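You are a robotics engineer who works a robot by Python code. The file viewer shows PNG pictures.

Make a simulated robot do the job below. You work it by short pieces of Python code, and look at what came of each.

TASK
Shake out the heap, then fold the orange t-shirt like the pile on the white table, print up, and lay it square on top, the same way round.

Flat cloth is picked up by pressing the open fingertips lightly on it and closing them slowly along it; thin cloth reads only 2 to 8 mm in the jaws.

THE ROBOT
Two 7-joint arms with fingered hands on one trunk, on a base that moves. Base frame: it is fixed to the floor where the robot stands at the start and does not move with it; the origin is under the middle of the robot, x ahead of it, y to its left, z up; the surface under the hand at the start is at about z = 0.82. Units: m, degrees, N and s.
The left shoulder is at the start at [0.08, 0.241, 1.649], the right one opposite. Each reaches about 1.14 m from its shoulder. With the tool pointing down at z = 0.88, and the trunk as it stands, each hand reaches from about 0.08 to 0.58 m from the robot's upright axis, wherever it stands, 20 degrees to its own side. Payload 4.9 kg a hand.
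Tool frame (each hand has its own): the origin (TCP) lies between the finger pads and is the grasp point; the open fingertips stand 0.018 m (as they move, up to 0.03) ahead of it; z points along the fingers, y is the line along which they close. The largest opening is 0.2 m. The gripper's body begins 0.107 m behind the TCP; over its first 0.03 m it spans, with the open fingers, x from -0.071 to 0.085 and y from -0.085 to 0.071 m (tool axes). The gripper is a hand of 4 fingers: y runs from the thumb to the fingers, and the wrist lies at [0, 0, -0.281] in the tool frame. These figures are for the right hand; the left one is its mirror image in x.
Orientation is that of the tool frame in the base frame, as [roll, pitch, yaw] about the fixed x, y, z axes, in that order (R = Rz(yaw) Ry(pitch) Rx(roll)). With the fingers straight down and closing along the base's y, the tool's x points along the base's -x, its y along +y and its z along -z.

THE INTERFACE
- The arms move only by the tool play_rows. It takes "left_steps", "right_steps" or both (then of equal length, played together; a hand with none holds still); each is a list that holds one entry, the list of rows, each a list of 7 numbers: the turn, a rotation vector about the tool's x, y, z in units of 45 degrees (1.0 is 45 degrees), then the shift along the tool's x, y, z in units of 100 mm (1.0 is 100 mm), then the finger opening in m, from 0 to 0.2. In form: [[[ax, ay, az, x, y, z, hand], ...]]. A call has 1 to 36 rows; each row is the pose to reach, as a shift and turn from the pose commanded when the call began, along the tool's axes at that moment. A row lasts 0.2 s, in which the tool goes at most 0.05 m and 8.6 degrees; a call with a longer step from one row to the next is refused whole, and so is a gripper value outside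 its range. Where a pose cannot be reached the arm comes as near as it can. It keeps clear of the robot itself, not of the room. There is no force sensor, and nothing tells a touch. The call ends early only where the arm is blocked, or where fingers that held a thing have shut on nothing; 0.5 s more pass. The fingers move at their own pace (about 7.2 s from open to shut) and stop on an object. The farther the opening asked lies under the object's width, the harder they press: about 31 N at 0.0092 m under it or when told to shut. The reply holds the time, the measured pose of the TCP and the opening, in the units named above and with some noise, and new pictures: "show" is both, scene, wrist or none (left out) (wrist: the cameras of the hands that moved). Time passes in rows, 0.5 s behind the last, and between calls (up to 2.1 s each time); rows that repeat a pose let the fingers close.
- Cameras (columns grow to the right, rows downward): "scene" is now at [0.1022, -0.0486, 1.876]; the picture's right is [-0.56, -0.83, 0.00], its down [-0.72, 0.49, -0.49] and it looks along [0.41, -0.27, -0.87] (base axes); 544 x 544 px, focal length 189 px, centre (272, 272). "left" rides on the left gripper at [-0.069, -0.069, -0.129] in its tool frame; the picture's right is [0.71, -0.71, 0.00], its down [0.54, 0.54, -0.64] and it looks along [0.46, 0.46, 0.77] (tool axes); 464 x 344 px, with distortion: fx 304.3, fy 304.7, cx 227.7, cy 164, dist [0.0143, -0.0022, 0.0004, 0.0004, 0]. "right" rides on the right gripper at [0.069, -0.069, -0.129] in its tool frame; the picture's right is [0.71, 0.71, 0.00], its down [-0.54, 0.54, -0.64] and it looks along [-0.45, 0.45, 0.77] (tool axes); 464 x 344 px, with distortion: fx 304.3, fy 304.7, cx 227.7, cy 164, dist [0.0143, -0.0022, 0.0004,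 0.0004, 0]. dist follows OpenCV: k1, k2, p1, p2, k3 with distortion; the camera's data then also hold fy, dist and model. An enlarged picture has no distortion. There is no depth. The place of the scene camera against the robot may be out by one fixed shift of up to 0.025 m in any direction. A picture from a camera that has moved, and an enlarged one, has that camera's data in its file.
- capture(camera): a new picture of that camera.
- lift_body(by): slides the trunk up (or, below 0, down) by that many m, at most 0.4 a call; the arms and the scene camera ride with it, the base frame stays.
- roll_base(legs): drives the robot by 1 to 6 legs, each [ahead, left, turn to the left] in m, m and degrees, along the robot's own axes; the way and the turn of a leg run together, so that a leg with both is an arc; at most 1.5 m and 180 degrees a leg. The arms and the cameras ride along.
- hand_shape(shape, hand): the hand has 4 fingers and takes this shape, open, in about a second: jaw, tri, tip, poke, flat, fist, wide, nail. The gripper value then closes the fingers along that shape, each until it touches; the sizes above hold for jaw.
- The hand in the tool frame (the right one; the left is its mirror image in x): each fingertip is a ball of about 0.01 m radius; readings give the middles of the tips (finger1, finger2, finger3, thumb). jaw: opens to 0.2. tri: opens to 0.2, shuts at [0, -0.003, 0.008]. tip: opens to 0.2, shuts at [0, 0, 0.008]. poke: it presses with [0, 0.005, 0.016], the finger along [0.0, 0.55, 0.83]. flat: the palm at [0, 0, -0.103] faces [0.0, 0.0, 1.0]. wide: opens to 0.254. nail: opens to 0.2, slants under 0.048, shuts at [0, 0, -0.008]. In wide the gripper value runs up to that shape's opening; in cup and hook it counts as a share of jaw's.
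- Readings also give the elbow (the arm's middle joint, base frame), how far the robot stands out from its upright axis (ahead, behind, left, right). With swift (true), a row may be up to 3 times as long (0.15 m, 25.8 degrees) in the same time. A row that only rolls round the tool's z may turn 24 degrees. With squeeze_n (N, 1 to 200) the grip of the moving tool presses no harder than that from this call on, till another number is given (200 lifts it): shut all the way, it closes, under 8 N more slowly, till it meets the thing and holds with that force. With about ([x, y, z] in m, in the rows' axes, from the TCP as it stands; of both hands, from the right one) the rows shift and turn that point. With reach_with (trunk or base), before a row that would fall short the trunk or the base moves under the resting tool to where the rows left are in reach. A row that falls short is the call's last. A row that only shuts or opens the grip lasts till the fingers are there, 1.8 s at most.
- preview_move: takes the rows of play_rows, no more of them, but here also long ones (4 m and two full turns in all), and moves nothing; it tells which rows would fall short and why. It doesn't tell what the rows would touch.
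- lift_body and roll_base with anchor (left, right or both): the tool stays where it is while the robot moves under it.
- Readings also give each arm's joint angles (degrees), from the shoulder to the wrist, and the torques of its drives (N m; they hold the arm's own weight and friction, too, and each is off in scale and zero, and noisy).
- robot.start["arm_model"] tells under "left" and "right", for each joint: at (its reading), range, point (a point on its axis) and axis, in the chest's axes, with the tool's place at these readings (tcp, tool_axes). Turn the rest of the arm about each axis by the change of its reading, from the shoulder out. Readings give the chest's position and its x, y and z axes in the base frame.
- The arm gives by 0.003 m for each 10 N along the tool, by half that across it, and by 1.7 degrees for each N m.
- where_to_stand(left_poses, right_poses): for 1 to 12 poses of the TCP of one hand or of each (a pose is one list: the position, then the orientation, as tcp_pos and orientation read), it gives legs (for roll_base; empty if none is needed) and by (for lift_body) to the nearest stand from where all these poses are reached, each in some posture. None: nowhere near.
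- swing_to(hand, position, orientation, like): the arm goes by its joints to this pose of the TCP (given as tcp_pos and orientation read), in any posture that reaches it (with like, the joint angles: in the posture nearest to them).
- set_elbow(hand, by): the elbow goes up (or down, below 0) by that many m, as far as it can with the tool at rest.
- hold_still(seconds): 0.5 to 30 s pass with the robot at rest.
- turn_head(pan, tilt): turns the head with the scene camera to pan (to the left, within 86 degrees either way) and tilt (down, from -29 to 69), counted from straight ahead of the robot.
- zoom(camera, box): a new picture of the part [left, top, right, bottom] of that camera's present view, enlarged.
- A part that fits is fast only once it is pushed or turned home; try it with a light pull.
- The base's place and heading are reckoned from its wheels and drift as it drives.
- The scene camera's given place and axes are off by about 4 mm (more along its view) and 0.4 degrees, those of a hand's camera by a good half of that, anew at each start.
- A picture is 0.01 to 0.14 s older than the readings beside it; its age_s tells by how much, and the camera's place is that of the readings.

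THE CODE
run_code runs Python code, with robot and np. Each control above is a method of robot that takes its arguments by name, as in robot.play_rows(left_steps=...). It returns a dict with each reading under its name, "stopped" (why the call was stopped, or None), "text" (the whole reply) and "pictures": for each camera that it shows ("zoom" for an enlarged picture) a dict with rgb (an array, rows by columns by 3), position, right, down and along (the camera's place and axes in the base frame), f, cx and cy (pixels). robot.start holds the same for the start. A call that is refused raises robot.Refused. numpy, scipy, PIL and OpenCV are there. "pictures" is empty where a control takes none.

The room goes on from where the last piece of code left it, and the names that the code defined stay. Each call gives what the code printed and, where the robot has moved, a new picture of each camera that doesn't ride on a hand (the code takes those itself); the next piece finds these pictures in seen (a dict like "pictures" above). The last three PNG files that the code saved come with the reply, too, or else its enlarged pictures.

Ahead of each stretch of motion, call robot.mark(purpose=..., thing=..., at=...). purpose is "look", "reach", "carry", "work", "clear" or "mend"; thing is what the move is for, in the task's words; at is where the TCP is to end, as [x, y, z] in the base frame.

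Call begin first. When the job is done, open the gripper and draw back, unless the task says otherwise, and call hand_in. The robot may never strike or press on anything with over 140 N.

Request:
begin()

```text
The code runs in /workdir/runs/start0.
time: 0.0
left_tcp_pos: [0.6649, 0.1318, 1.1085]
left_orientation: [-180.0, 0.0, -180.0]
left_width: 0.1999
left_shape: jaw
left_fingertips: [[-0.1102, 0.0002, 0.0082], [-0.0001, 0.1094, 0.0084], [0.1101, -0.0002, 0.0081], [0.0004, -0.1102, 0.0081]]
left_joint angles: [-60.6, 49.5, 83.9, 94.8, -49.6, -97.6, 61.0]
left_joint torques: [1.64, 27.72, -9.24, 6.03, -0.31, -0.16, -0.18]
left_elbow: [0.284, -0.038, 1.362]
right_tcp_pos: [0.5336, -0.4607, 1.0388]
right_orientation: [179.9, -0.1, 179.9]
right_width: 0.1999
right_shape: jaw
right_fingertips: [[0.1087, -0.0005, 0.0078], [-0.0011, 0.1098, 0.0078], [-0.1085, -0.0001, 0.0082], [-0.0004, -0.1101, 0.0079]]
right_joint angles: [90.3, 38.3, -94.4, 103.8, 38.6, -98.0, -78.3]
right_joint torques: [0.0, 18.25, 11.05, 10.07, -0.29, -0.31, -0.26]
right_elbow: [0.12, -0.516, 1.297]
trunk travel left (down, up): [-0.667, 0.173]
robot x, y, heading: [-0.0021, 0.0003, 0.0]
stands out: [0.79, 0.3, 0.35, 0.6]
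chest position: [0.0058, -0.0039, 1.6491]
chest axes: [[1.0, -0.0001, -0.0035], [0.0001, 1.0, 0.0024], [0.0035, -0.0024, 1.0]]
head pan, tilt: [-34.0, 60.5]
at 0 s; pictures: scene
```

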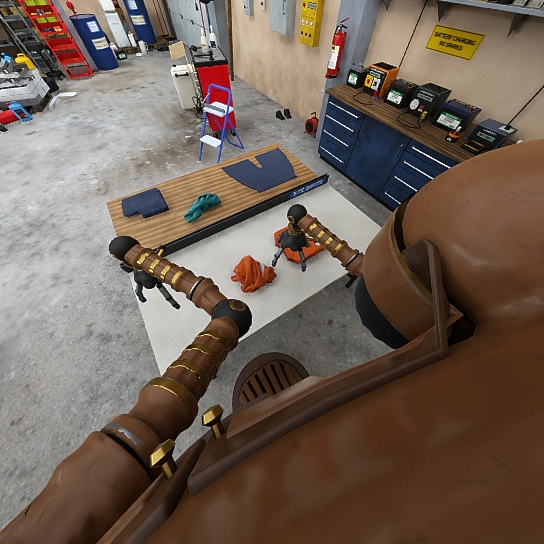

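```python
import numpy as np, cv2
from PIL import Image
print(robot.start.keys())
print(robot.start['arm_model'])
s=robot.start['pictures']['scene']
print({k:v for k,v in s.items() if k!='rgb'})
def save(p,name,sc=1):
    im=Image.fromarray(p['rgb'] if isinstance(p,dict) else p)
    if sc!=1: im=im.resize((int(im.width*sc),int(im.height*sc)),Image.LANCZOS)
    im.save(name)
z=robot.zoom(camera='scene',box=[100,140,400,440]);save(z['pictures']['zoom'],'a.png')
print(z['text'])
z=robot.zoom(camera='scene',box=[220,195,340,315]);save(z['pictures']['zoom'],'b.png')
r=robot.capture(camera='right');save(r['pictures']['right'],'c.png',2)
print(r['text'])
```

```text
dict_keys(['stopped', 'text', 'time', 'left_tcp_pos', 'left_orientation', 'left_width', 'left_shape', 'left_fingertips', 'left_joint angles', 'left_joint torques', 'left_elbow', 'right_tcp_pos', 'right_orientation', 'right_width', 'right_shape', 'right_fingertips', 'right_joint angles', 'right_joint torques', 'right_elbow', 'trunk travel left (down, up)', 'robot x, y, heading', 'stands out', 'chest position', 'chest axes', 'head pan, tilt', 'pictures', 'arm_model'])
{'left': {'at': [-60.63, 49.52, 83.89, 94.78, -49.58, -97.64, 60.96], 'range': [[-107.0, 107.0], [-66.0, 124.0], [-147.0, 147.0], [2.0, 147.0], [-164.0, 164.0], [-115.0, 115.0], [-172.0, 172.0]], 'point': [[0.0738, 0.2451, 0.1101], [0.0742, 0.2448, -0.0002], [0.1245, 0.1557, -0.0869], [0.2793, -0.0346, -0.2857], [0.4122, 0.0031, -0.2941], [0.6552, 0.1382, -0.2557], [0.6557, 0.1379, -0.3257]], 'axis': [[-0.0035, 0.0024, 1.0], [-0.8715, -0.4904, -0.0019], [-0.3753, 0.6644, 0.6463], [0.2211, -0.6129, 0.7586], [-0.8657, -0.4815, -0.1367], [0.4852, -0.8744, 0.0068], [-0.0065, 0.0042, 1.0]], 'slides': [False, False, False, False, False, False, False], 'tcp':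 [0.6571, 0.1371, -0.5364], 'tool_axes': [[-1.0, 0.0001, -0.0065], [0.0001, 1.0, -0.0042], [0.0065, -0.0042, -1.0]]}, 'right': {'at': [90.35, 38.34, -94.38, 103.78, 38.58, -98.02, -78.25], 'range': [[-107.0, 107.0], [-66.0, 124.0], [-147.0, 147.0], [2.0, 147.0], [-164.0, 164.0], [-115.0, 115.0], [-172.0, 172.0]], 'point': [[0.0738, -0.2368, 0.1113], [0.0742, -0.237, 0.001], [0.074, -0.3205, -0.1041], [0.115, -0.513, -0.351], [0.2528, -0.5111, -0.3639], [0.5249, -0.4548, -0.3235], [0.5252, -0.455, -0.3935]], 'axis': [[0.0035, -0.0024, -1.0], [-1.0, 0.0061, -0.0036], [-0.001, -0.6221, -0.7829], [0.0695, -0.7811, 0.6206], [0.9691, 0.2004, 0.1437], [0.2019, -0.9794, 0.0043], [0.005, -0.0034, -1.0]], 'slides': [False, False, False, False, False, False, False], 'tcp': [0.5263, -0.4558, -0.6043], 'tool_axes': [[-1.0, 0.0018, -0.005], [0.0018, 1.0, -0.0034], [0.005, -0.0034, -1.0]]}}
{'position': array([ 0.1022, -0.0486,  1.876 ]), 'right': array([-0.5592, -0.829 ,  0.    ]), 'down': array([-0.7231,  0.4877, -0.4891]), 'along': array([ 0.4054, -0.2735, -0.8723]), 'f': 189.0, 'cx': 272.0, 'cy': 272.0, 'age_s': 0.038}
1.81 times; it has an f, cx and cy of its own
taken
at 0 s; pictures: a.png, b.png, c.png
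```

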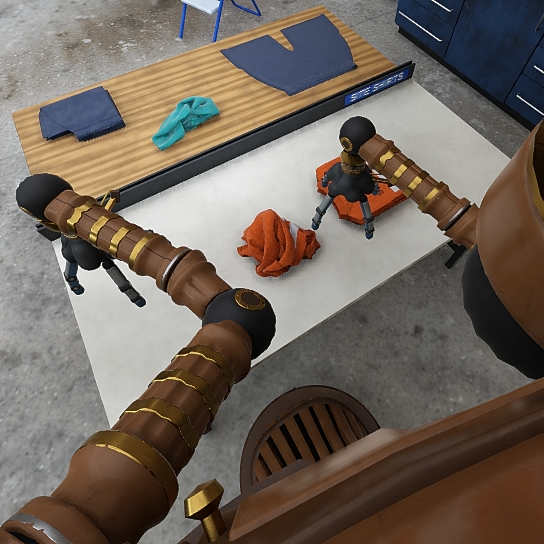

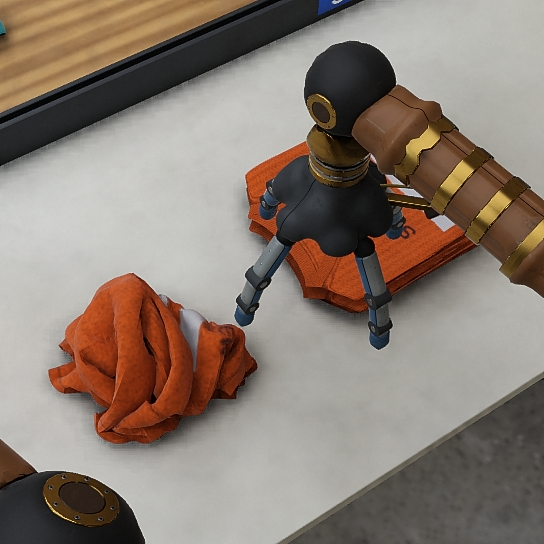

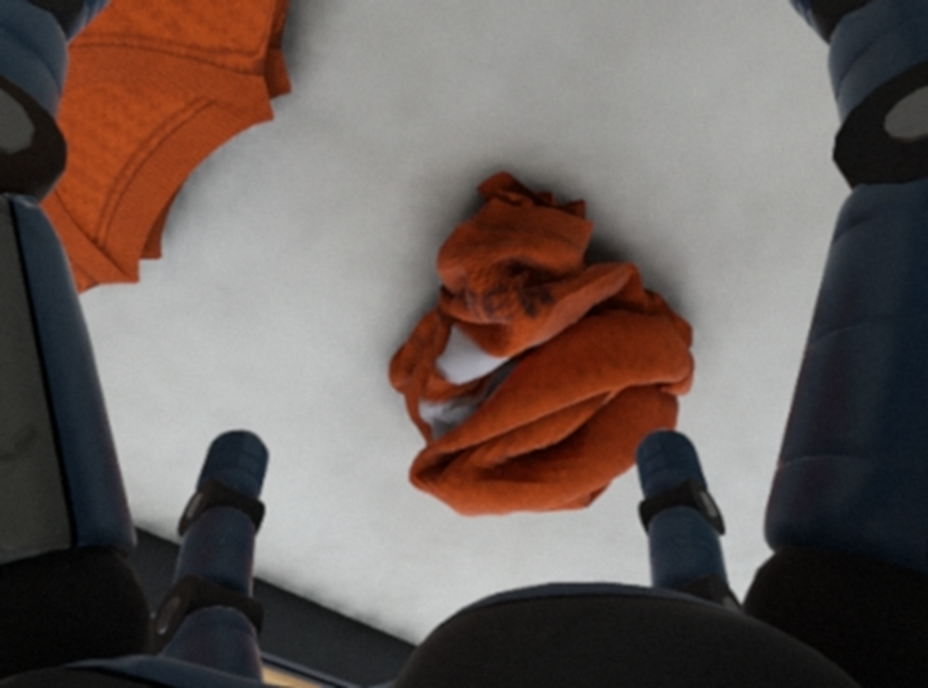

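```python
from scipy.spatial.transform import Rotation as Rot
def K_of(p):
    return p['f'],p.get('fy',p['f']),p['cx'],p['cy']
def proj(p,P):
    P=np.asarray(P,float); d=P-p['position']
    x=d@p['right'];y=d@p['down'];z=d@p['along']
    x=x/z;y=y/z
    if p.get('dist') is not None:
        k1,k2,p1,p2,k3=p['dist'];r2=x*x+y*y;c=1+k1*r2+k2*r2*r2+k3*r2**3
        x,y=x*c+2*p1*x*y+p2*(r2+2*x*x),y*c+p1*(r2+2*y*y)+2*p2*x*y
    fx,fy,cx,cy=K_of(p)
    return np.stack([fx*x+cx,fy*y+cy],-1),z
def ray(p,u,v):
    fx,fy,cx,cy=K_of(p)
    x=(u-cx)/fx;y=(v-cy)/fy
    if p.get('dist') is not None:
        q=cv2.undistortPoints(np.array([[[u,v]]],float),np.array([[fx,0,cx],[0,fy,cy],[0,0,1]]),np.array(p['dist']))[0,0];x,y=q
    d=x*np.array(p['right'])+y*np.array(p['down'])+np.array(p['along']);return d/np.linalg.norm(d)
def hit(p,u,v,z=0.82):
    d=ray(p,u,v);o=np.array(p['position']);return o+d*(z-o[2])/d[2]
def tri(obs):
    A=np.zeros((3,3));b=np.zeros(3)
    for p,u,v in obs:
        d=ray(p,u,v);M=np.eye(3)-np.outer(d,d);A+=M;b+=M@p['position']
    X=np.linalg.solve(A,b)
    return X,[np.linalg.norm(np.cross(X-p['position'],ray(p,u,v))) for p,u,v in obs]
def ortho(p,xr,yr,z=0.82,res=0.002,grid=0.1,name=None):
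    xs=np.arange(xr[1],xr[0],-res);ys=np.arange(yr[1],yr[0],-res)
    X,Y=np.meshgrid(xs,ys,indexing='ij');P=np.stack([X,Y,np.full_like(X,z)],-1)
    uv,zz=proj(p,P);uv[zz<=0]=-10
    im=cv2.remap(p['rgb'],uv[...,0].astype(np.float32),uv[...,1].astype(np.float32),cv2.INTER_CUBIC)
    im=np.ascontiguousarray(im)
    if grid:
        ov=im.copy()
        for x in np.arange(np.ceil(xr[0]/grid)*grid,xr[1],grid):
            r=int(round((xr[1]-x)/res));cv2.line(ov,(0,r),(im.shape[1],r),(0,255,255),1);cv2.putText(im,'%.2f'%x,(2,r-2),0,0.4,(0,0,255),1);cv2.putText(ov,'%.2f'%x,(2,r-2),0,0.4,(0,0,255),1)
        for y in np.arange(np.ceil(yr[0]/grid)*grid,yr[1],grid):
            c=int(round((yr[1]-y)/res));cv2.line(ov,(c,0),(c,im.shape[0]),(0,255,255),1);cv2.putText(im,'%.2f'%y,(c+2,12),0,0.4,(0,0,255),1);cv2.putText(ov,'%.2f'%y,(c+2,12),0,0.4,(0,0,255),1)
        im=cv2.addWeighted(im,0.7,ov,0.3,0)
    if name: Image.fromarray(im).save(name)
    return im
z1=robot.zoom(camera='scene',box=[100,140,400,440])['pictures']['zoom']
ortho(z1,(0.0,1.3),(-1.2,0.7),name='a.png')
rl=robot.capture(camera='left')['pictures']['left'];save(rl,'b.png',2)
rr=r['pictures']['right'];print({k:v for k,v in rr.items() if k!='rgb'})
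z2=robot.zoom(camera='scene',box=[265,215,335,285])['pictures']['zoom'];save(z2,'c.png',1.5)
```

```text
{'position': array([ 0.4644, -0.53  ,  1.1679]), 'right': array([-0.7067,  0.7075,  0.0018]), 'down': array([0.5431, 0.5409, 0.6422]), 'along': array([ 0.4534,  0.4548, -0.7666]), 'f': 304.3, 'cx': 227.7, 'cy': 164.0, 'fy': 304.7, 'dist': array([ 0.0143, -0.0022,  0.0004,  0.0004,  0.    ]), 'model': 'radial', 'age_s': 0.022}
at 0 s; pictures: a.png, b.png, c.png
```

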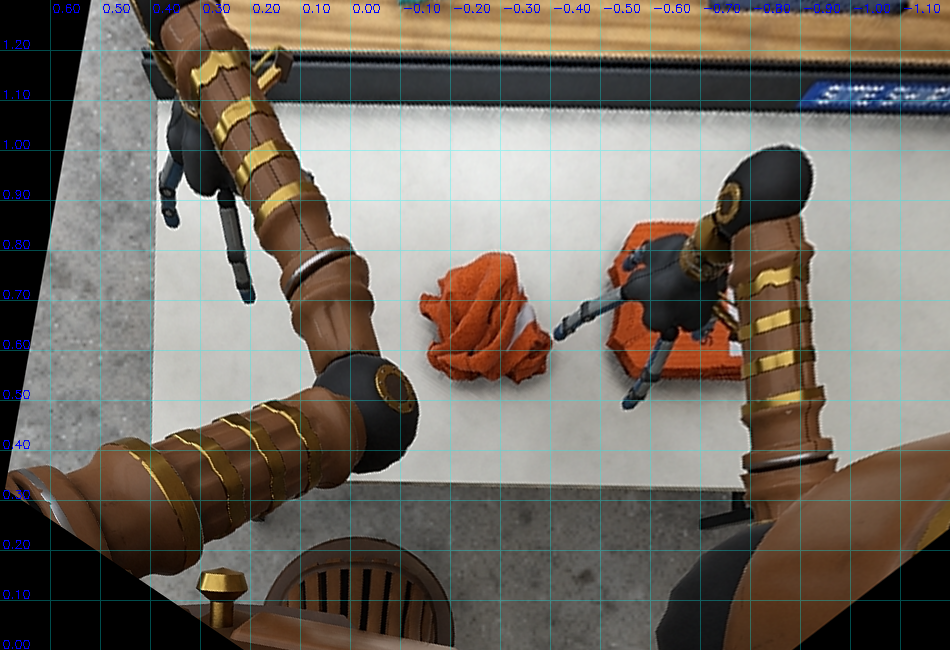

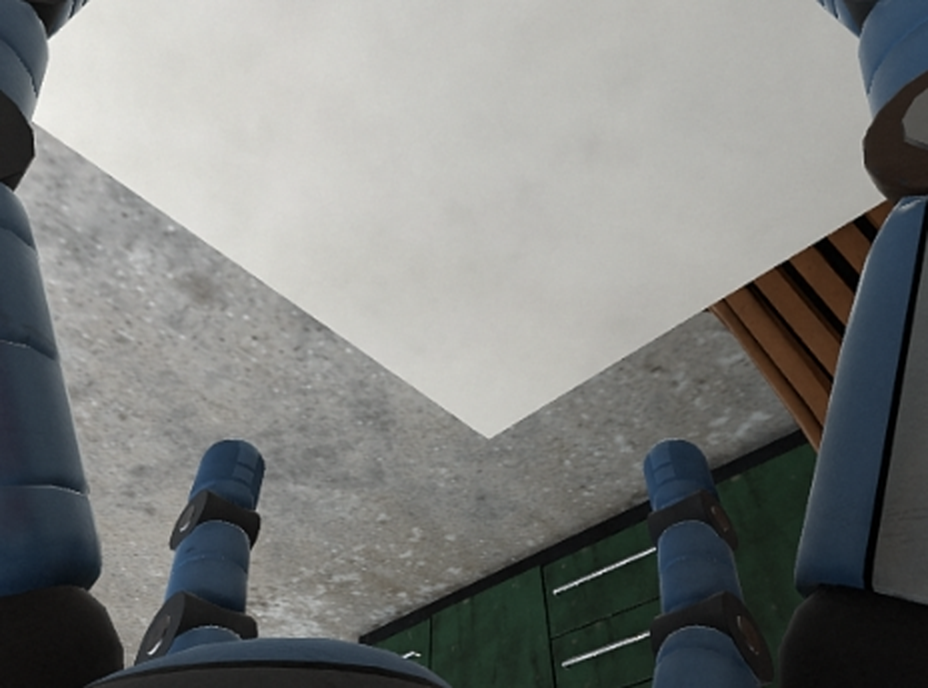

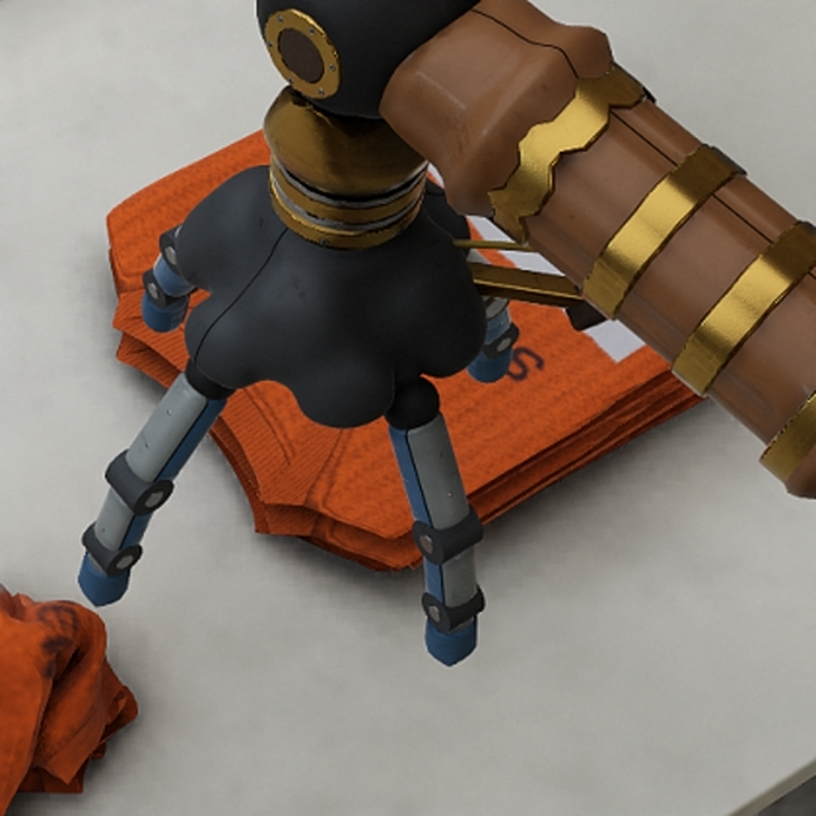

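```python
zh=robot.zoom(camera='scene',box=[226,248,282,304])['pictures']['zoom'];save(zh,'a.png',1.7)
zr=robot.zoom(camera='right',box=[170,70,370,270])['pictures']['zoom'];save(zr,'b.png',2)
zp=robot.zoom(camera='right',box=[0,0,170,170])['pictures']['zoom'];save(zp,'c.png',2)
print(zr['rgb'].shape)
```

```text
(348, 464, 3)
at 0 s; pictures: a.png, b.png, c.png
```

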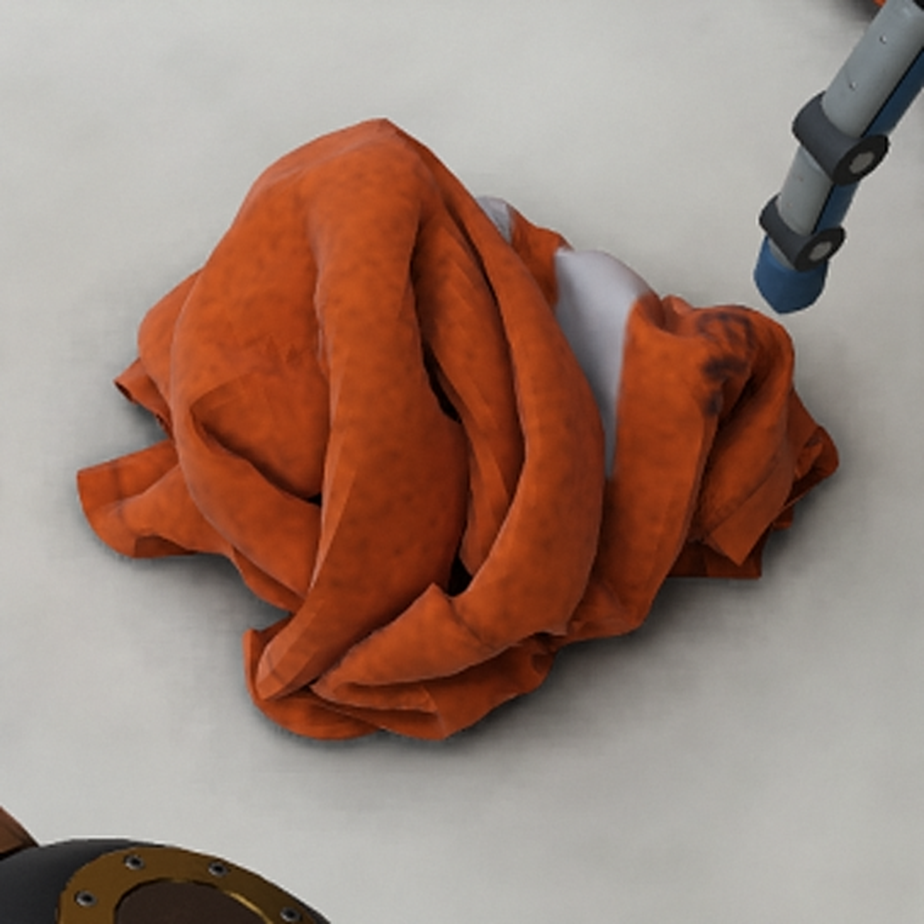

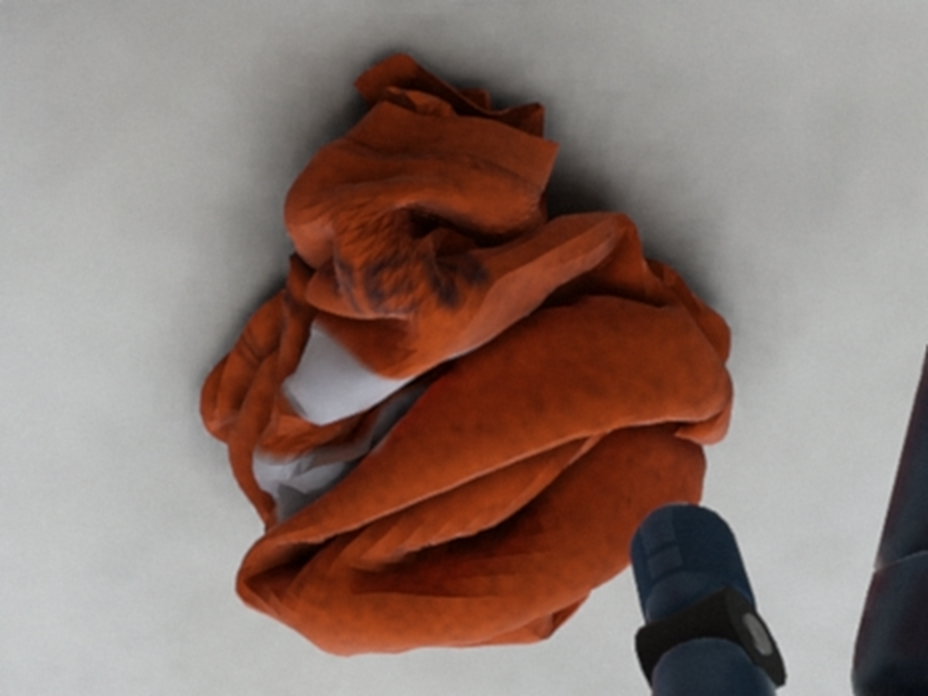

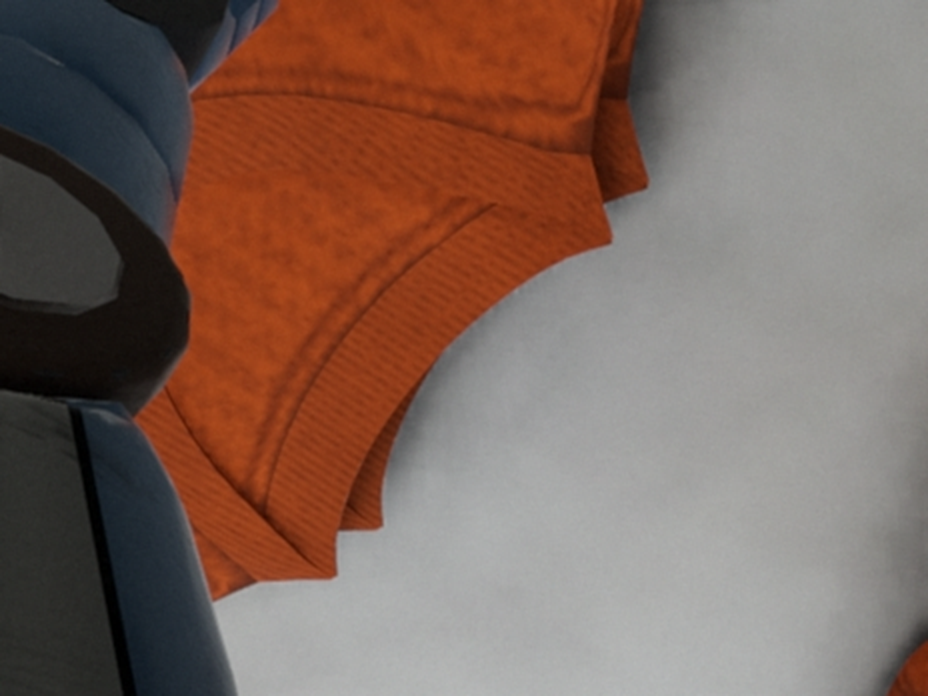

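```python
zh2=robot.zoom(camera='scene',box=[258,262,282,286])['pictures']['zoom'];save(zh2,'a.png',1.5)
zr2=robot.zoom(camera='right',box=[215,75,315,150])['pictures']['zoom'];save(zr2,'b.png',2)
zl=robot.zoom(camera='scene',box=[228,258,252,290])['pictures']['zoom'];save(zl,'c.png',1.5)
# corner of collar
print(tri([(zh,740/1.7,565/1.7),(zr,557/2,143/2)]))
print(tri([(zh,760/1.7,578/1.7),(zr,542/2,103/2)]))
print(tri([(zh,385/1.7,120/1.7),(zr,240/2,585/2)]))
print(tri([(zh,557/1.7,252/1.7),(zr,285/2,390/2)]))
print(tri([(zh,725/1.7,335/1.7),(zr,365/2,280/2)]))
```

```text
(array([ 0.53753226, -0.33009677,  0.82852315]), [np.float64(0.004031723114911169), np.float64(0.004031723114911072)])
(array([ 0.5353082 , -0.3377462 ,  0.81185063]), [np.float64(0.003773227732608732), np.float64(0.00377322773260879)])
(array([ 0.73144498, -0.3031702 ,  0.90815945]), [np.float64(0.002523340278185068), np.float64(0.002523340278184984)])
(array([ 0.6707882 , -0.33747251,  0.86558111]), [np.float64(0.003157073215756694), np.float64(0.003157073215756598)])
(array([ 0.60008013, -0.36511469,  0.88188197]), [np.float64(0.006458915564444019), np.float64(0.0064589155644440965)])
at 0 s; pictures: a.png, b.png, c.png
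```

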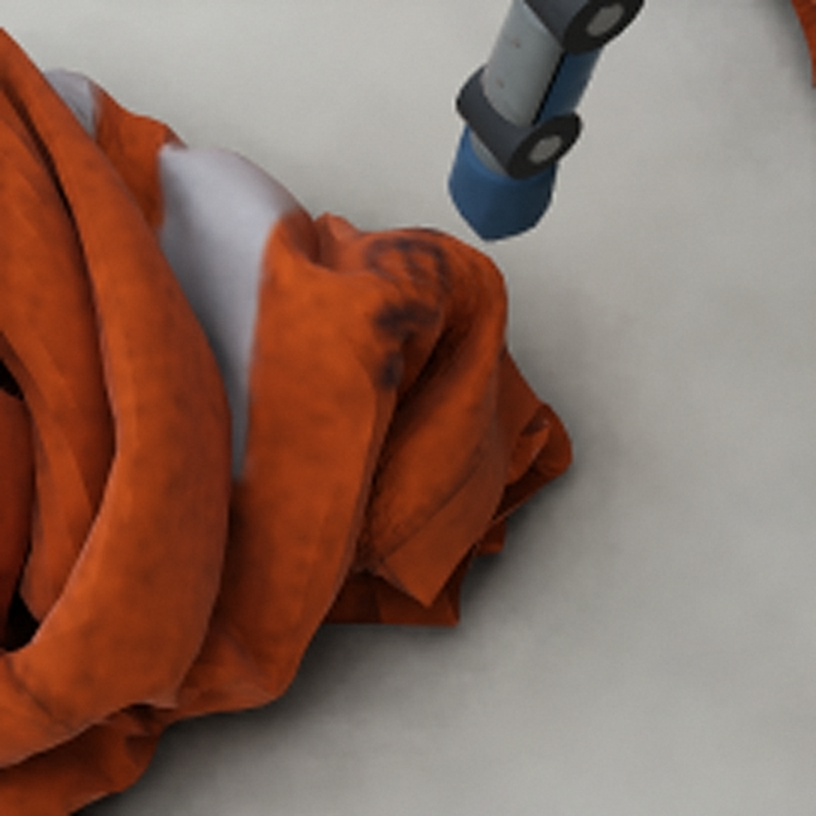

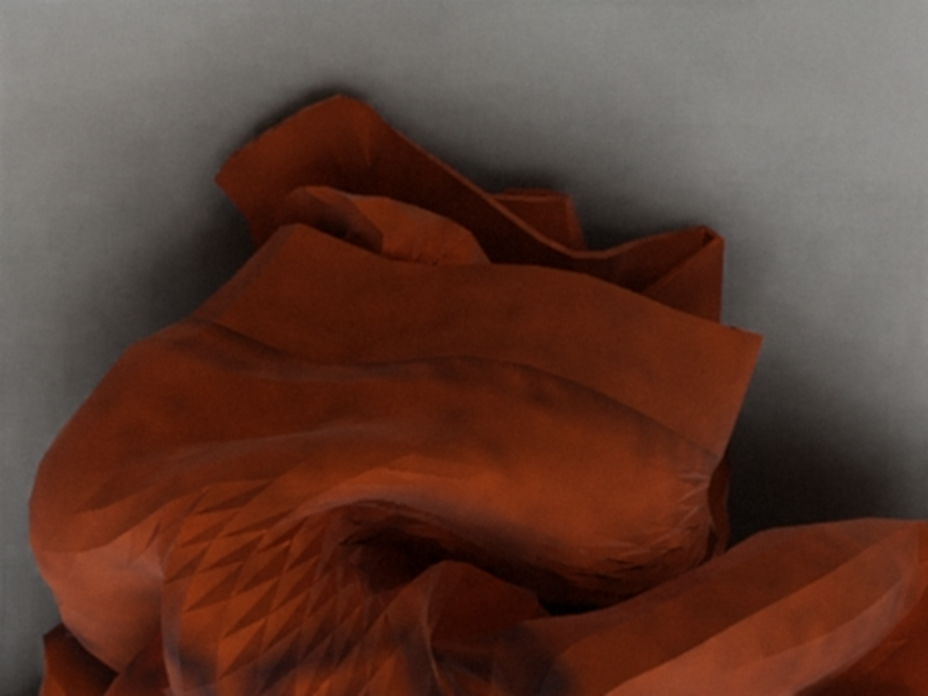

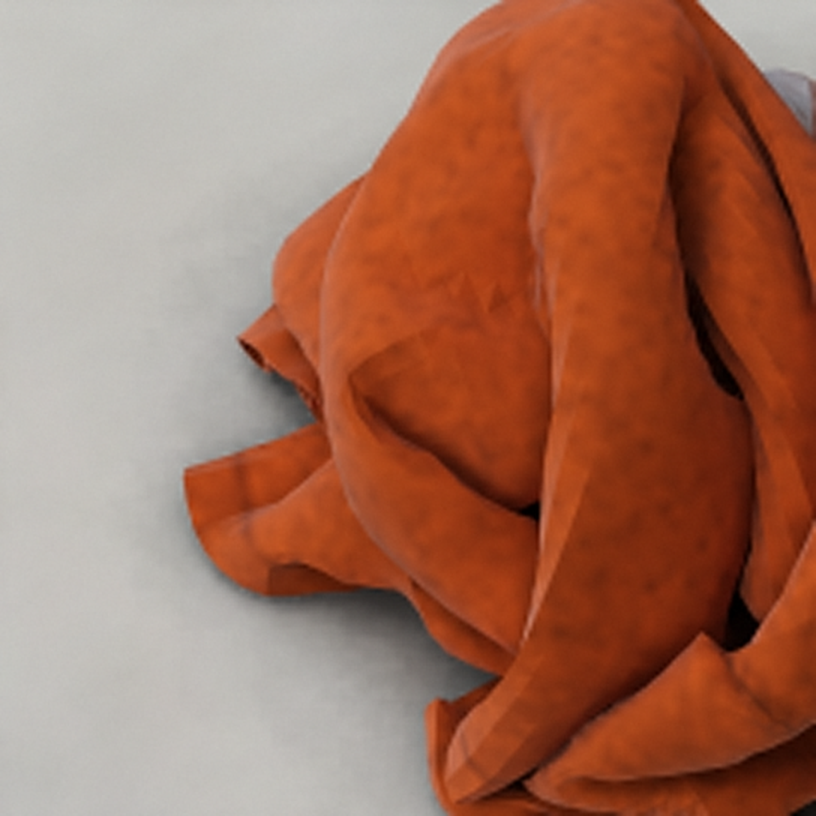

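```python
from scipy.interpolate import PchipInterpolator
from scipy.spatial.transform import Slerp, RotationSpline
ST={'last':robot.start}
def Rm(o): return Rot.from_euler('xyz',o,degrees=True)
def meas(h,r=None):
    r=r or ST['last'];return np.array(r[h+'_tcp_pos'],float),Rm(r[h+'_orientation'])
def tips(h,r=None):
    r=r or ST['last'];p,R=meas(h,r);return p+R.apply(np.array(r[h+'_fingertips']))
def draw(p,pts,name,sc=1.5,col=(0,255,0)):
    im=np.ascontiguousarray(np.array(Image.fromarray(p['rgb']).resize((int(p['rgb'].shape[1]*sc),int(p['rgb'].shape[0]*sc)),Image.LANCZOS)))
    uv,_=proj(p,np.array(pts))
    for i,(u,v) in enumerate(uv):
        c=(int(round(u*sc)),int(round(v*sc)));cv2.circle(im,c,3,col,-1);cv2.putText(im,str(i),(c[0]+4,c[1]-4),0,0.5,col,1)
    Image.fromarray(im).save(name);return uv*sc
print(draw(z2,tips('right'),'a.png'))
z3=robot.zoom(camera='scene',box=[125,260,190,325])['pictures']['zoom']
print(draw(z3,tips('left'),'b.png'))
for zz in (0.2,0.3,0.4,0.5): print(hit(s,268,353,zz),hit(s,233,400,zz))
print(hit(rl,489/2,438/2,0.82))
```

```text
[[444.39864402 616.71397451]
 [100.74277083 560.18952864]
 [163.94376424 297.80582924]
 [481.64270936 344.2846698 ]]
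[[458.44563746 100.23436939]
 [250.36089239 477.88146107]
 [667.28290849 560.28453148]
 [846.51224935 169.3206553 ]]
[ 0.26847318 -0.12131619  0.2       ] [0.14546944 0.26870455 0.2       ]
[ 0.25855234 -0.11697751  0.3       ] [0.14288773 0.2497723  0.3       ]
[ 0.24863151 -0.11263884  0.4       ] [0.14030602 0.23084005 0.4       ]
[ 0.23871068 -0.10830016  0.5       ] [0.13772431 0.21190779 0.5       ]
[0.35374799 0.39223034 0.82      ]
at 0 s; pictures: a.png, b.png
```

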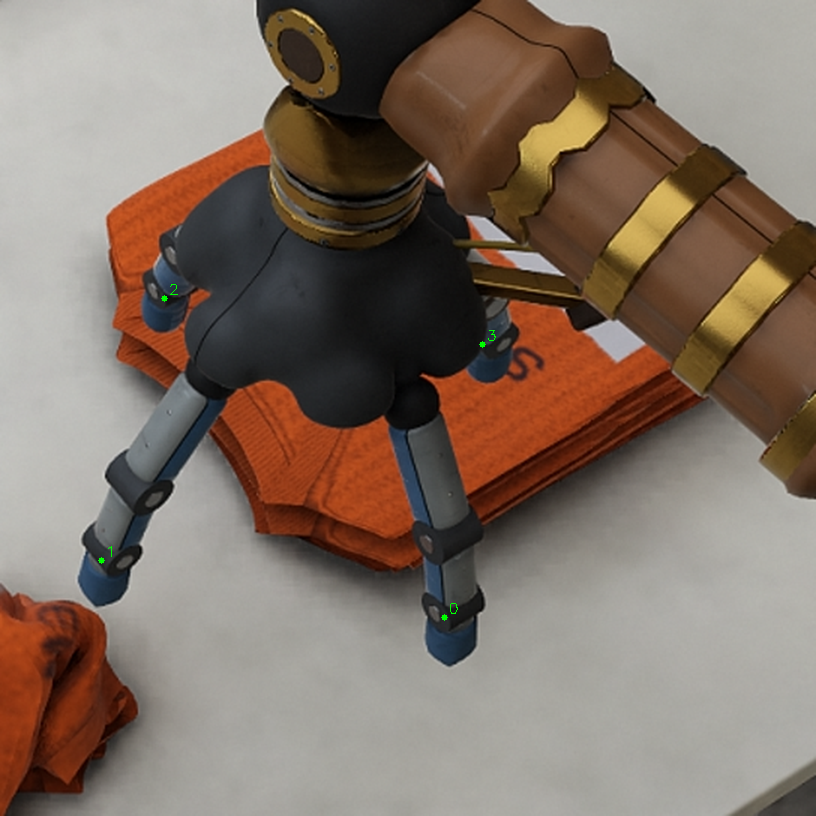

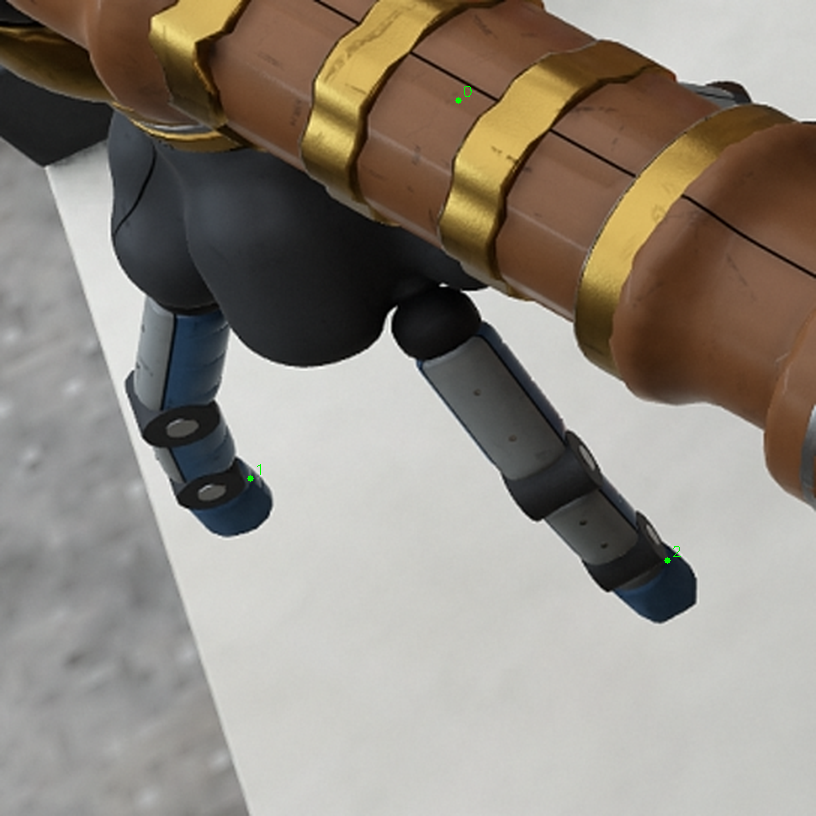

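```python
from scipy.optimize import least_squares
CAL=[(z2,tips('right')[0],(451,642)),(z2,tips('right')[1],(103,583)),(z2,tips('right')[2],(163,313)),(z2,tips('right')[3],(489,362)),(z3,tips('left')[1],(238,505)),(z3,tips('left')[2],(664,592))]
def res_(d):
    o=[]
    for p,P,uv in CAL:
        q=dict(p);q['position']=p['position']+d
        o+=list(proj(q,P)[0]-np.array(uv)/1.5)
    return o
so=least_squares(res_,np.zeros(3));print(so.x,np.round(so.fun,1))
SH=so.x.copy()
def fix(p):
    q=dict(p);q['position']=np.array(p['position'])+SH;return q
zhf=fix(zh)
print(tri([(zhf,740/1.7,565/1.7),(zr,557/2,143/2)]))
print(tri([(zhf,760/1.7,578/1.7),(zr,542/2,103/2)]))
print(tri([(zhf,385/1.7,120/1.7),(zr,240/2,585/2)]))
print(tri([(zhf,557/1.7,252/1.7),(zr,285/2,390/2)]))
print(tri([(zhf,725/1.7,335/1.7),(zr,365/2,280/2)]))
print(tri([(zhf,838/1.7,455/1.7),(zr,400/2,55/2)]))
print(hit(zhf,80/1.7,470/1.7,0.83))
ortho(fix(zh),(0.48,0.82),(-0.44,-0.08),z=0.84,res=0.0005,grid=0.05,name='a.png');
```

```text
[ 0.01039066 -0.00552278 -0.00138565] [-0.8 -2.7  0.4 -1.5  2.7  1.5 -1.4  0.1  1.6  2.2 -2.2 -0. ]
(array([ 0.5396675 , -0.33345071,  0.83683006]), [np.float64(1.9474815157035498e-06), np.float64(1.9474815155644356e-06)])
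(array([ 0.53738968, -0.34101463,  0.82070622]), [np.float64(0.00020563445182520068), np.float64(0.00020563445182508812)])
(array([ 0.7334597 , -0.30549984,  0.91197941]), [np.float64(0.0018488549574979109), np.float64(0.0018488549574977333)])
(array([ 0.67247692, -0.33991835,  0.87079866]), [np.float64(0.0012522429510462524), np.float64(0.0012522429510463807)])
(array([ 0.60187926, -0.36760014,  0.88804406]), [np.float64(0.0020952941106285403), np.float64(0.002095294110628393)])
(array([ 0.56059174, -0.39327097,  0.8263412 ]), [np.float64(0.0011705616687478293), np.float64(0.0011705616687475856)])
[ 0.71544597 -0.15042658  0.83      ]
at 0 s; pictures: a.png
```

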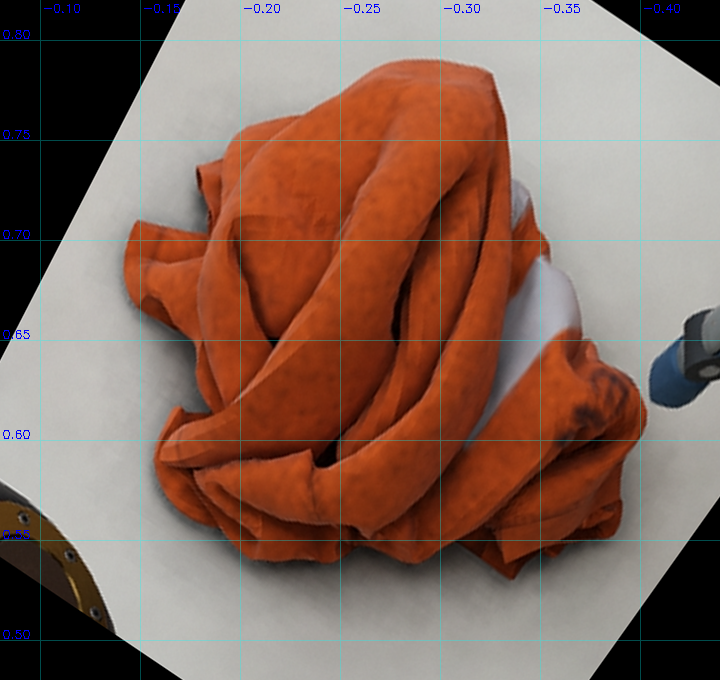

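```python
AM=robot.start['arm_model']
def chest(r=None):
    r=r or ST['last'];return np.array(r['chest position'],float),np.array(r['chest axes'],float).T
def fk(h,q):
    m=AM[h];T=np.eye(4);pts=[]
    for i in range(7):
        a=np.array(m['axis'][i]);a=a/np.linalg.norm(a);p=np.array(m['point'][i])
        pts.append(T[:3,:3]@p+T[:3,3])
        R=Rot.from_rotvec(a*np.radians(q[i]-m['at'][i])).as_matrix();M=np.eye(4);M[:3,:3]=R;M[:3,3]=p-R@p;T=T@M
    return T[:3,:3]@np.array(m['tcp'])+T[:3,3],T[:3,:3]@np.array(m['tool_axes']).T,pts
def ik(h,P,R,q0,cp=None,cR=None,w=0.0002):
    if cp is None: cp,cR=chest()
    if cR is None: cR=np.eye(3)
    Pl=cR.T@(np.array(P)-cp);Rl=cR.T@R.as_matrix();rg=np.array(AM[h]['range'])
    def f(q):
        p,r,_=fk(h,q);return np.r_[p-Pl,0.3*Rot.from_matrix(r@Rl.T).as_rotvec(),w*0.1*(q-q0)]
    so=least_squares(f,np.clip(q0,rg[:,0]+3,rg[:,1]-3),bounds=(rg[:,0]+2,rg[:,1]-2))
    return np.round(so.x,1),round(float(np.linalg.norm(so.fun[:6])),4),np.round(cR@fk(h,so.x)[2][3]+cp,3)
def DOWN(yaw=0,tilt=0,side=0):
    # yaw about z from the start pose; tilt>0 points fingers ahead (+x); side>0 points fingers to +y
    return Rot.from_euler('x',side,degrees=True)*Rot.from_euler('y',-tilt,degrees=True)*Rot.from_euler('z',yaw,degrees=True)*Rm([180,0,180])
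CMD={h:[*meas(h),0.2] for h in ('left','right')}
def sync(h=None):
    for k in ([h] if h else ['left','right']):
        p,R=meas(k);CMD[k][0]=p;CMD[k][1]=R
def status(r):
    print('t',r['time'],'stopped',r['stopped'])
    for h in ('left','right'):
        print(h,np.round(r[h+'_tcp_pos'],4),np.round(r[h+'_orientation'],1),'w',r[h+'_width'],'q',r[h+'_joint angles'],'elb',r[h+'_elbow'])
    print('base',r['robot x, y, heading'],'chest',r['chest position'])
def path(h,wps,smooth=True):
    # wps: (pos or None, R or None, width or None, rows)
    p0,R0,w0=CMD[h];P=[np.array(p0,float)];Rs=[R0];W=[w0];T=[0]
    for p,R,w,n in wps:
        P.append(P[-1] if p is None else np.array(p,float));Rs.append(Rs[-1] if R is None else R);W.append(W[-1] if w is None else w);T.append(T[-1]+n)
    t=np.arange(1,T[-1]+1);P=np.array(P)
    pos=PchipInterpolator(T,P)(t) if smooth and len(T)>2 else np.stack([np.interp(t,T,P[:,k]) for k in range(3)],1)
    rot=Slerp(T,Rot.concatenate(Rs))(t)
    wi=[W[int(np.searchsorted(T,x))] for x in t]
    return [(pos[i],rot[i],wi[i]) for i in range(len(t))]
def rows_of(h,tr):
    p0,R0,_=CMD[h]
    return [[*map(float,(R0.inv()*R).as_rotvec()/(np.pi/4)),*map(float,R0.inv().apply(p-p0)*10),float(w)] for p,R,w in tr]
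def play(L=None,R=None,preview=False,quiet=False,**kw):
    tr={h:t for h,t in (('left',L),('right',R)) if t is not None}
    n=max(len(t) for t in tr.values())
    for h in tr: tr[h]=tr[h]+[tr[h][-1]]*(n-len(tr[h]))
    if preview:
        k=int(np.ceil(n/36))
        r=robot.preview_move(**{h+'_steps':[rows_of(h,t[::-1][::k][::-1])] for h,t in tr.items()});print(r['text']);return r
    for i in range(0,n,36):
        r=robot.play_rows(**{h+'_steps':[rows_of(h,t[i:i+36])] for h,t in tr.items()},**kw);ST['last']=r
        bad=r['stopped'] is not None
        for h,t in tr.items():
            e=t[i:i+36][-1];CMD[h]=[np.array(e[0]),e[1],e[2]]
            if np.linalg.norm(meas(h)[0]-e[0])>0.012: bad=True
        if bad:
            print('!! short',r['text']);sync();break
    if not quiet: status(r)
    return r
def go(L=None,R=None,smooth=True,**kw):
    return play(None if L is None else path('left',L,smooth),None if R is None else path('right',R,smooth),**kw)
def did(r,s=True):
    ST['last']=r;status(r)
    if s: sync()
    return r
def zs(box,name=None,sc=1.6):
    p=fix(robot.zoom(camera='scene',box=[float(b) for b in box])['pictures']['zoom'])
    if name: save(p,name,sc)
    return p
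def scene(): return fix(robot.capture(camera='scene')['pictures']['scene'])
def zat(P,half,name=None,sc=1.6):
    s=scene();uv,d=proj(s,np.array(P,float));k=min(half*s['f']/d,271)
    u=np.clip(uv[0],k,544-k);v=np.clip(uv[1],k,544-k)
    return zs([round(u-k),round(v-k),round(u-k)+round(2*k),round(v-k)+round(2*k)],name,sc)
qr=np.array(robot.start['right_joint angles'])
cp=np.array([0.0,0,1.43])
for P,Rr in [((0.55,-0.358,0.84),DOWN()),((0.6,-0.15,1.62),DOWN(0,60)),((0.6,-0.15,1.62),DOWN(0,80)),((0.6,-0.15,1.3),DOWN(0,30)),((0.88,-0.2,0.838),DOWN()),((0.42,-0.2,0.838),DOWN())]:
    print(P,ik('right',P,Rr,qr,cp))
print(ik('left',(0.5,0.35,1.1),DOWN(),qr,cp))
print(robot.where_to_stand(right_poses=[[0.55,-0.358,0.84,180,0,180]])['text'])
```

```text
(0.55, -0.358, 0.84) (array([  80.5,   35.3,  -92.5,  106.6,   36.4, -102.3,  -68.7]), 0.0, array([ 0.159, -0.484,  1.066]))
(0.6, -0.15, 1.62) (array([  42.6,  102.2,  -41.5,  129.5,   67.9, -113. ,  -17. ]), 0.0, array([ 0.409, -0.508,  1.557]))
(0.6, -0.15, 1.62) (array([  41.4,   93.4,  -45.2,  142.6,   42. , -113. ,  -19.9]), 0.0, array([ 0.427, -0.509,  1.489]))
(0.6, -0.15, 1.3) (array([  43.8,   77.1,  -64.6,  134.4,   65.9, -113. ,  -14.4]), 0.0, array([ 0.418, -0.515,  1.35 ]))
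(0.88, -0.2, 0.838) (array([  3.3,  66.3, -68.2,  12.6,  63.9, -71.5, -81. ]), 0.0008, array([ 0.492, -0.223,  1.266]))
(0.42, -0.2, 0.838) (array([  93. ,   30.9, -121.4,  125.7,   27.5, -106.5,  -49.2]), 0.0, array([ 0.1  , -0.451,  1.037]))
(array([  55. ,  122. , -130.1,  142.2,   61.9,  -45.5, -170. ]), 0.0989, array([0.325, 0.55 , 1.644]))
legs: []
by: -0.1
at 0 s; pictures: scene
```

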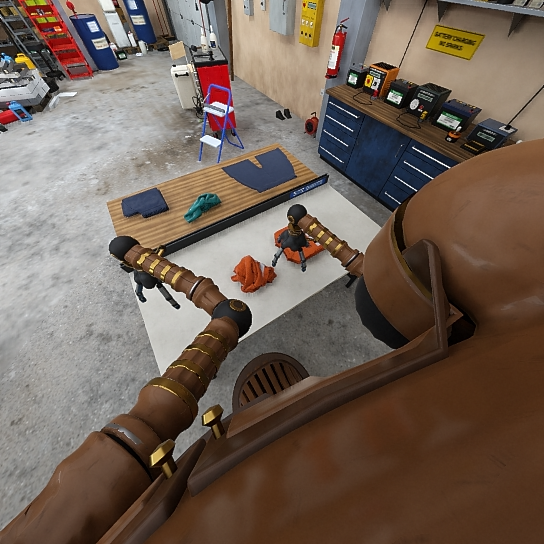

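```python
for yaw in (0,45,90,135,180,-135,-90,-45):
    best=[]
    for q7 in (-120,-40,40,120):
        q0=np.array([70,45,-90,100,40,-98,q7]);best.append(ik('left',(0.55,0.3,1.1),DOWN(yaw),q0,np.array([0,0,1.45])))
    print(yaw,min(best,key=lambda b:b[1]))
for yaw in (0,45,90,135,180,-135,-90,-45):
    best=[]
    for q7 in (-120,-40,40,120):
        q0=np.array([70,45,-90,100,40,-98,q7]);best.append(ik('right',(0.55,-0.3,1.1),DOWN(yaw),q0,np.array([0,0,1.45])))
    print(yaw,min(best,key=lambda b:b[1]))
import inspect
print([m for m in dir(robot) if not m.startswith('_')])
```

```text
0 (array([  64.4,   60.2,  -80.8,  123. ,   68.4, -113. ,  141.8]), 0.0, array([0.281, 0.579, 1.233]))
45 (array([  65.4,   68.9,  -86.7,  123. ,   73.8, -104.2, -170. ]), 0.0, array([0.286, 0.607, 1.291]))
90 (array([  64.4,   60.2,  -80.8,  123. ,   68.4, -113. , -128.2]), 0.0, array([0.281, 0.579, 1.233]))
135 (array([  64.4,   60.2,  -80.8,  123. ,   68.4, -113. ,  -83.2]), 0.0, array([0.281, 0.579, 1.233]))
180 (array([  64.4,   60.2,  -80.8,  123. ,   68.4, -113. ,  -38.2]), 0.0, array([0.281, 0.579, 1.233]))
-135 (array([  64.4,   60.2,  -80.8,  123. ,   68.4, -113. ,    6.8]), 0.0, array([0.281, 0.579, 1.233]))
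-90 (array([  64.4,   60.2,  -80.8,  123. ,   68.4, -113. ,   51.8]), 0.0, array([0.281, 0.58 , 1.233]))
-45 (array([  50.2,  122. , -126.5,  123. ,  -75.9,   44.9,  -78.9]), 0.0, array([0.35 , 0.525, 1.666]))
0 (array([  65.2,   59.8,  -80.7,  122.8,   68.2, -113. ,  -39.3]), 0.0, array([ 0.276, -0.574,  1.234]))
45 (array([  65.2,   59.8,  -80.7,  122.8,   68.2, -113. ,  -84.3]), 0.0, array([ 0.276, -0.574,  1.234]))
90 (array([  65.2,   59.8,  -80.7,  122.8,   68.2, -113. , -129.3]), 0.0, array([ 0.276, -0.574,  1.234]))
135 (array([  66.4,   72.4,  -89.1,  122.8,   75.8, -100.1, -170. ]), 0.0, array([ 0.283, -0.612,  1.318]))
180 (array([  65.2,   59.8,  -80.7,  122.8,   68.2, -113. ,  140.7]), 0.0, array([ 0.276, -0.574,  1.234]))
-135 (array([  50.8,  122. , -126.8,  122.8,  -75.6,   44.4,  -80. ]), 0.0, array([ 0.347, -0.52 ,  1.669]))
-90 (array([  65.2,   59.8,  -80.7,  122.8,   68.2, -113. ,   50.7]), 0.0, array([ 0.276, -0.574,  1.234]))
-45 (array([  65.2,   59.8,  -80.6,  122.8,   68.2, -113. ,    5.7]), 0.0, array([ 0.276, -0.574,  1.234]))
['Refused', 'start']
at 0 s; pictures: none, as the robot has not moved
```

```python
robot.mark(purpose='reach',thing='orange t-shirt',at=[0.50,0.30,1.12])
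r=did(robot.swing_to(hand='left',position=[0.50,0.30,1.12],orientation=[180,0,0],like=[80,40,-90,105,45,-100,-50]))
robot.mark(purpose='reach',thing='orange t-shirt (collar in the heap)',at=[0.552,-0.358,0.842])
r=go(R=[((0.552,-0.358,1.06),DOWN(),0.065,12)],L=[(None,None,0.06,12)])
r=did(robot.lift_body(by=-0.12))
rr=robot.capture(camera='right')['pictures']['right'];save(rr,'a.png',2)
zp=zat((0.69,-0.69,0.85),0.27,'b.png')
ortho(zp,(0.45,0.95),(-0.98,-0.43),z=0.85,res=0.0007,grid=0.05,name='c.png');
```

```text
t 11.7 stopped None
left [0.4999 0.2999 1.12  ] [180.    0.3   0. ] w 0.1999 q [73.7, 65.2, -111.5, 122.2, 57.9, -86.8, -35.7] elb [0.229, 0.613, 1.448]
right [ 0.5334 -0.4599  1.0393] [179.9  -0.2 179.9] w 0.1999 q [90.3, 38.4, -94.2, 103.4, 38.8, -97.8, -78.5] elb [0.12, -0.516, 1.297]
base [-0.0021, 0.0003, 0.0] chest [0.0049, -0.0001, 1.6497]
t 15.1 stopped None
left [0.5    0.3003 1.1199] [180.    0.3   0. ] w 0.0593 q [73.7, 65.2, -111.5, 122.3, 57.9, -86.8, -35.7] elb [0.229, 0.613, 1.448]
right [ 0.5516 -0.3578  1.0605] [-180.    -0.2  179.9] w 0.065 q [81.5, 35.1, -93.2, 108.2, 36.1, -103.0, -68.2] elb [0.159, -0.487, 1.283]
base [-0.0021, 0.0003, 0.0] chest [0.0053, 0.0004, 1.6497]
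t 17.1 stopped None
left [0.4997 0.2999 1.0007] [180.    0.3   0. ] w 0.0593 q [73.5, 65.5, -111.6, 122.4, 58.1, -86.6, -35.5] elb [0.23, 0.614, 1.33]
right [ 0.5511 -0.3583  0.941 ] [-179.8    0.2  179.9] w 0.065 q [81.8, 35.1, -93.5, 108.6, 35.7, -102.9, -68.1] elb [0.157, -0.4871, 1.162]
base [-0.0021, 0.0003, 0.0] chest [0.0048, 0.0003, 1.5293]
at 17 s; pictures: scene, a.png, b.png, c.png
```

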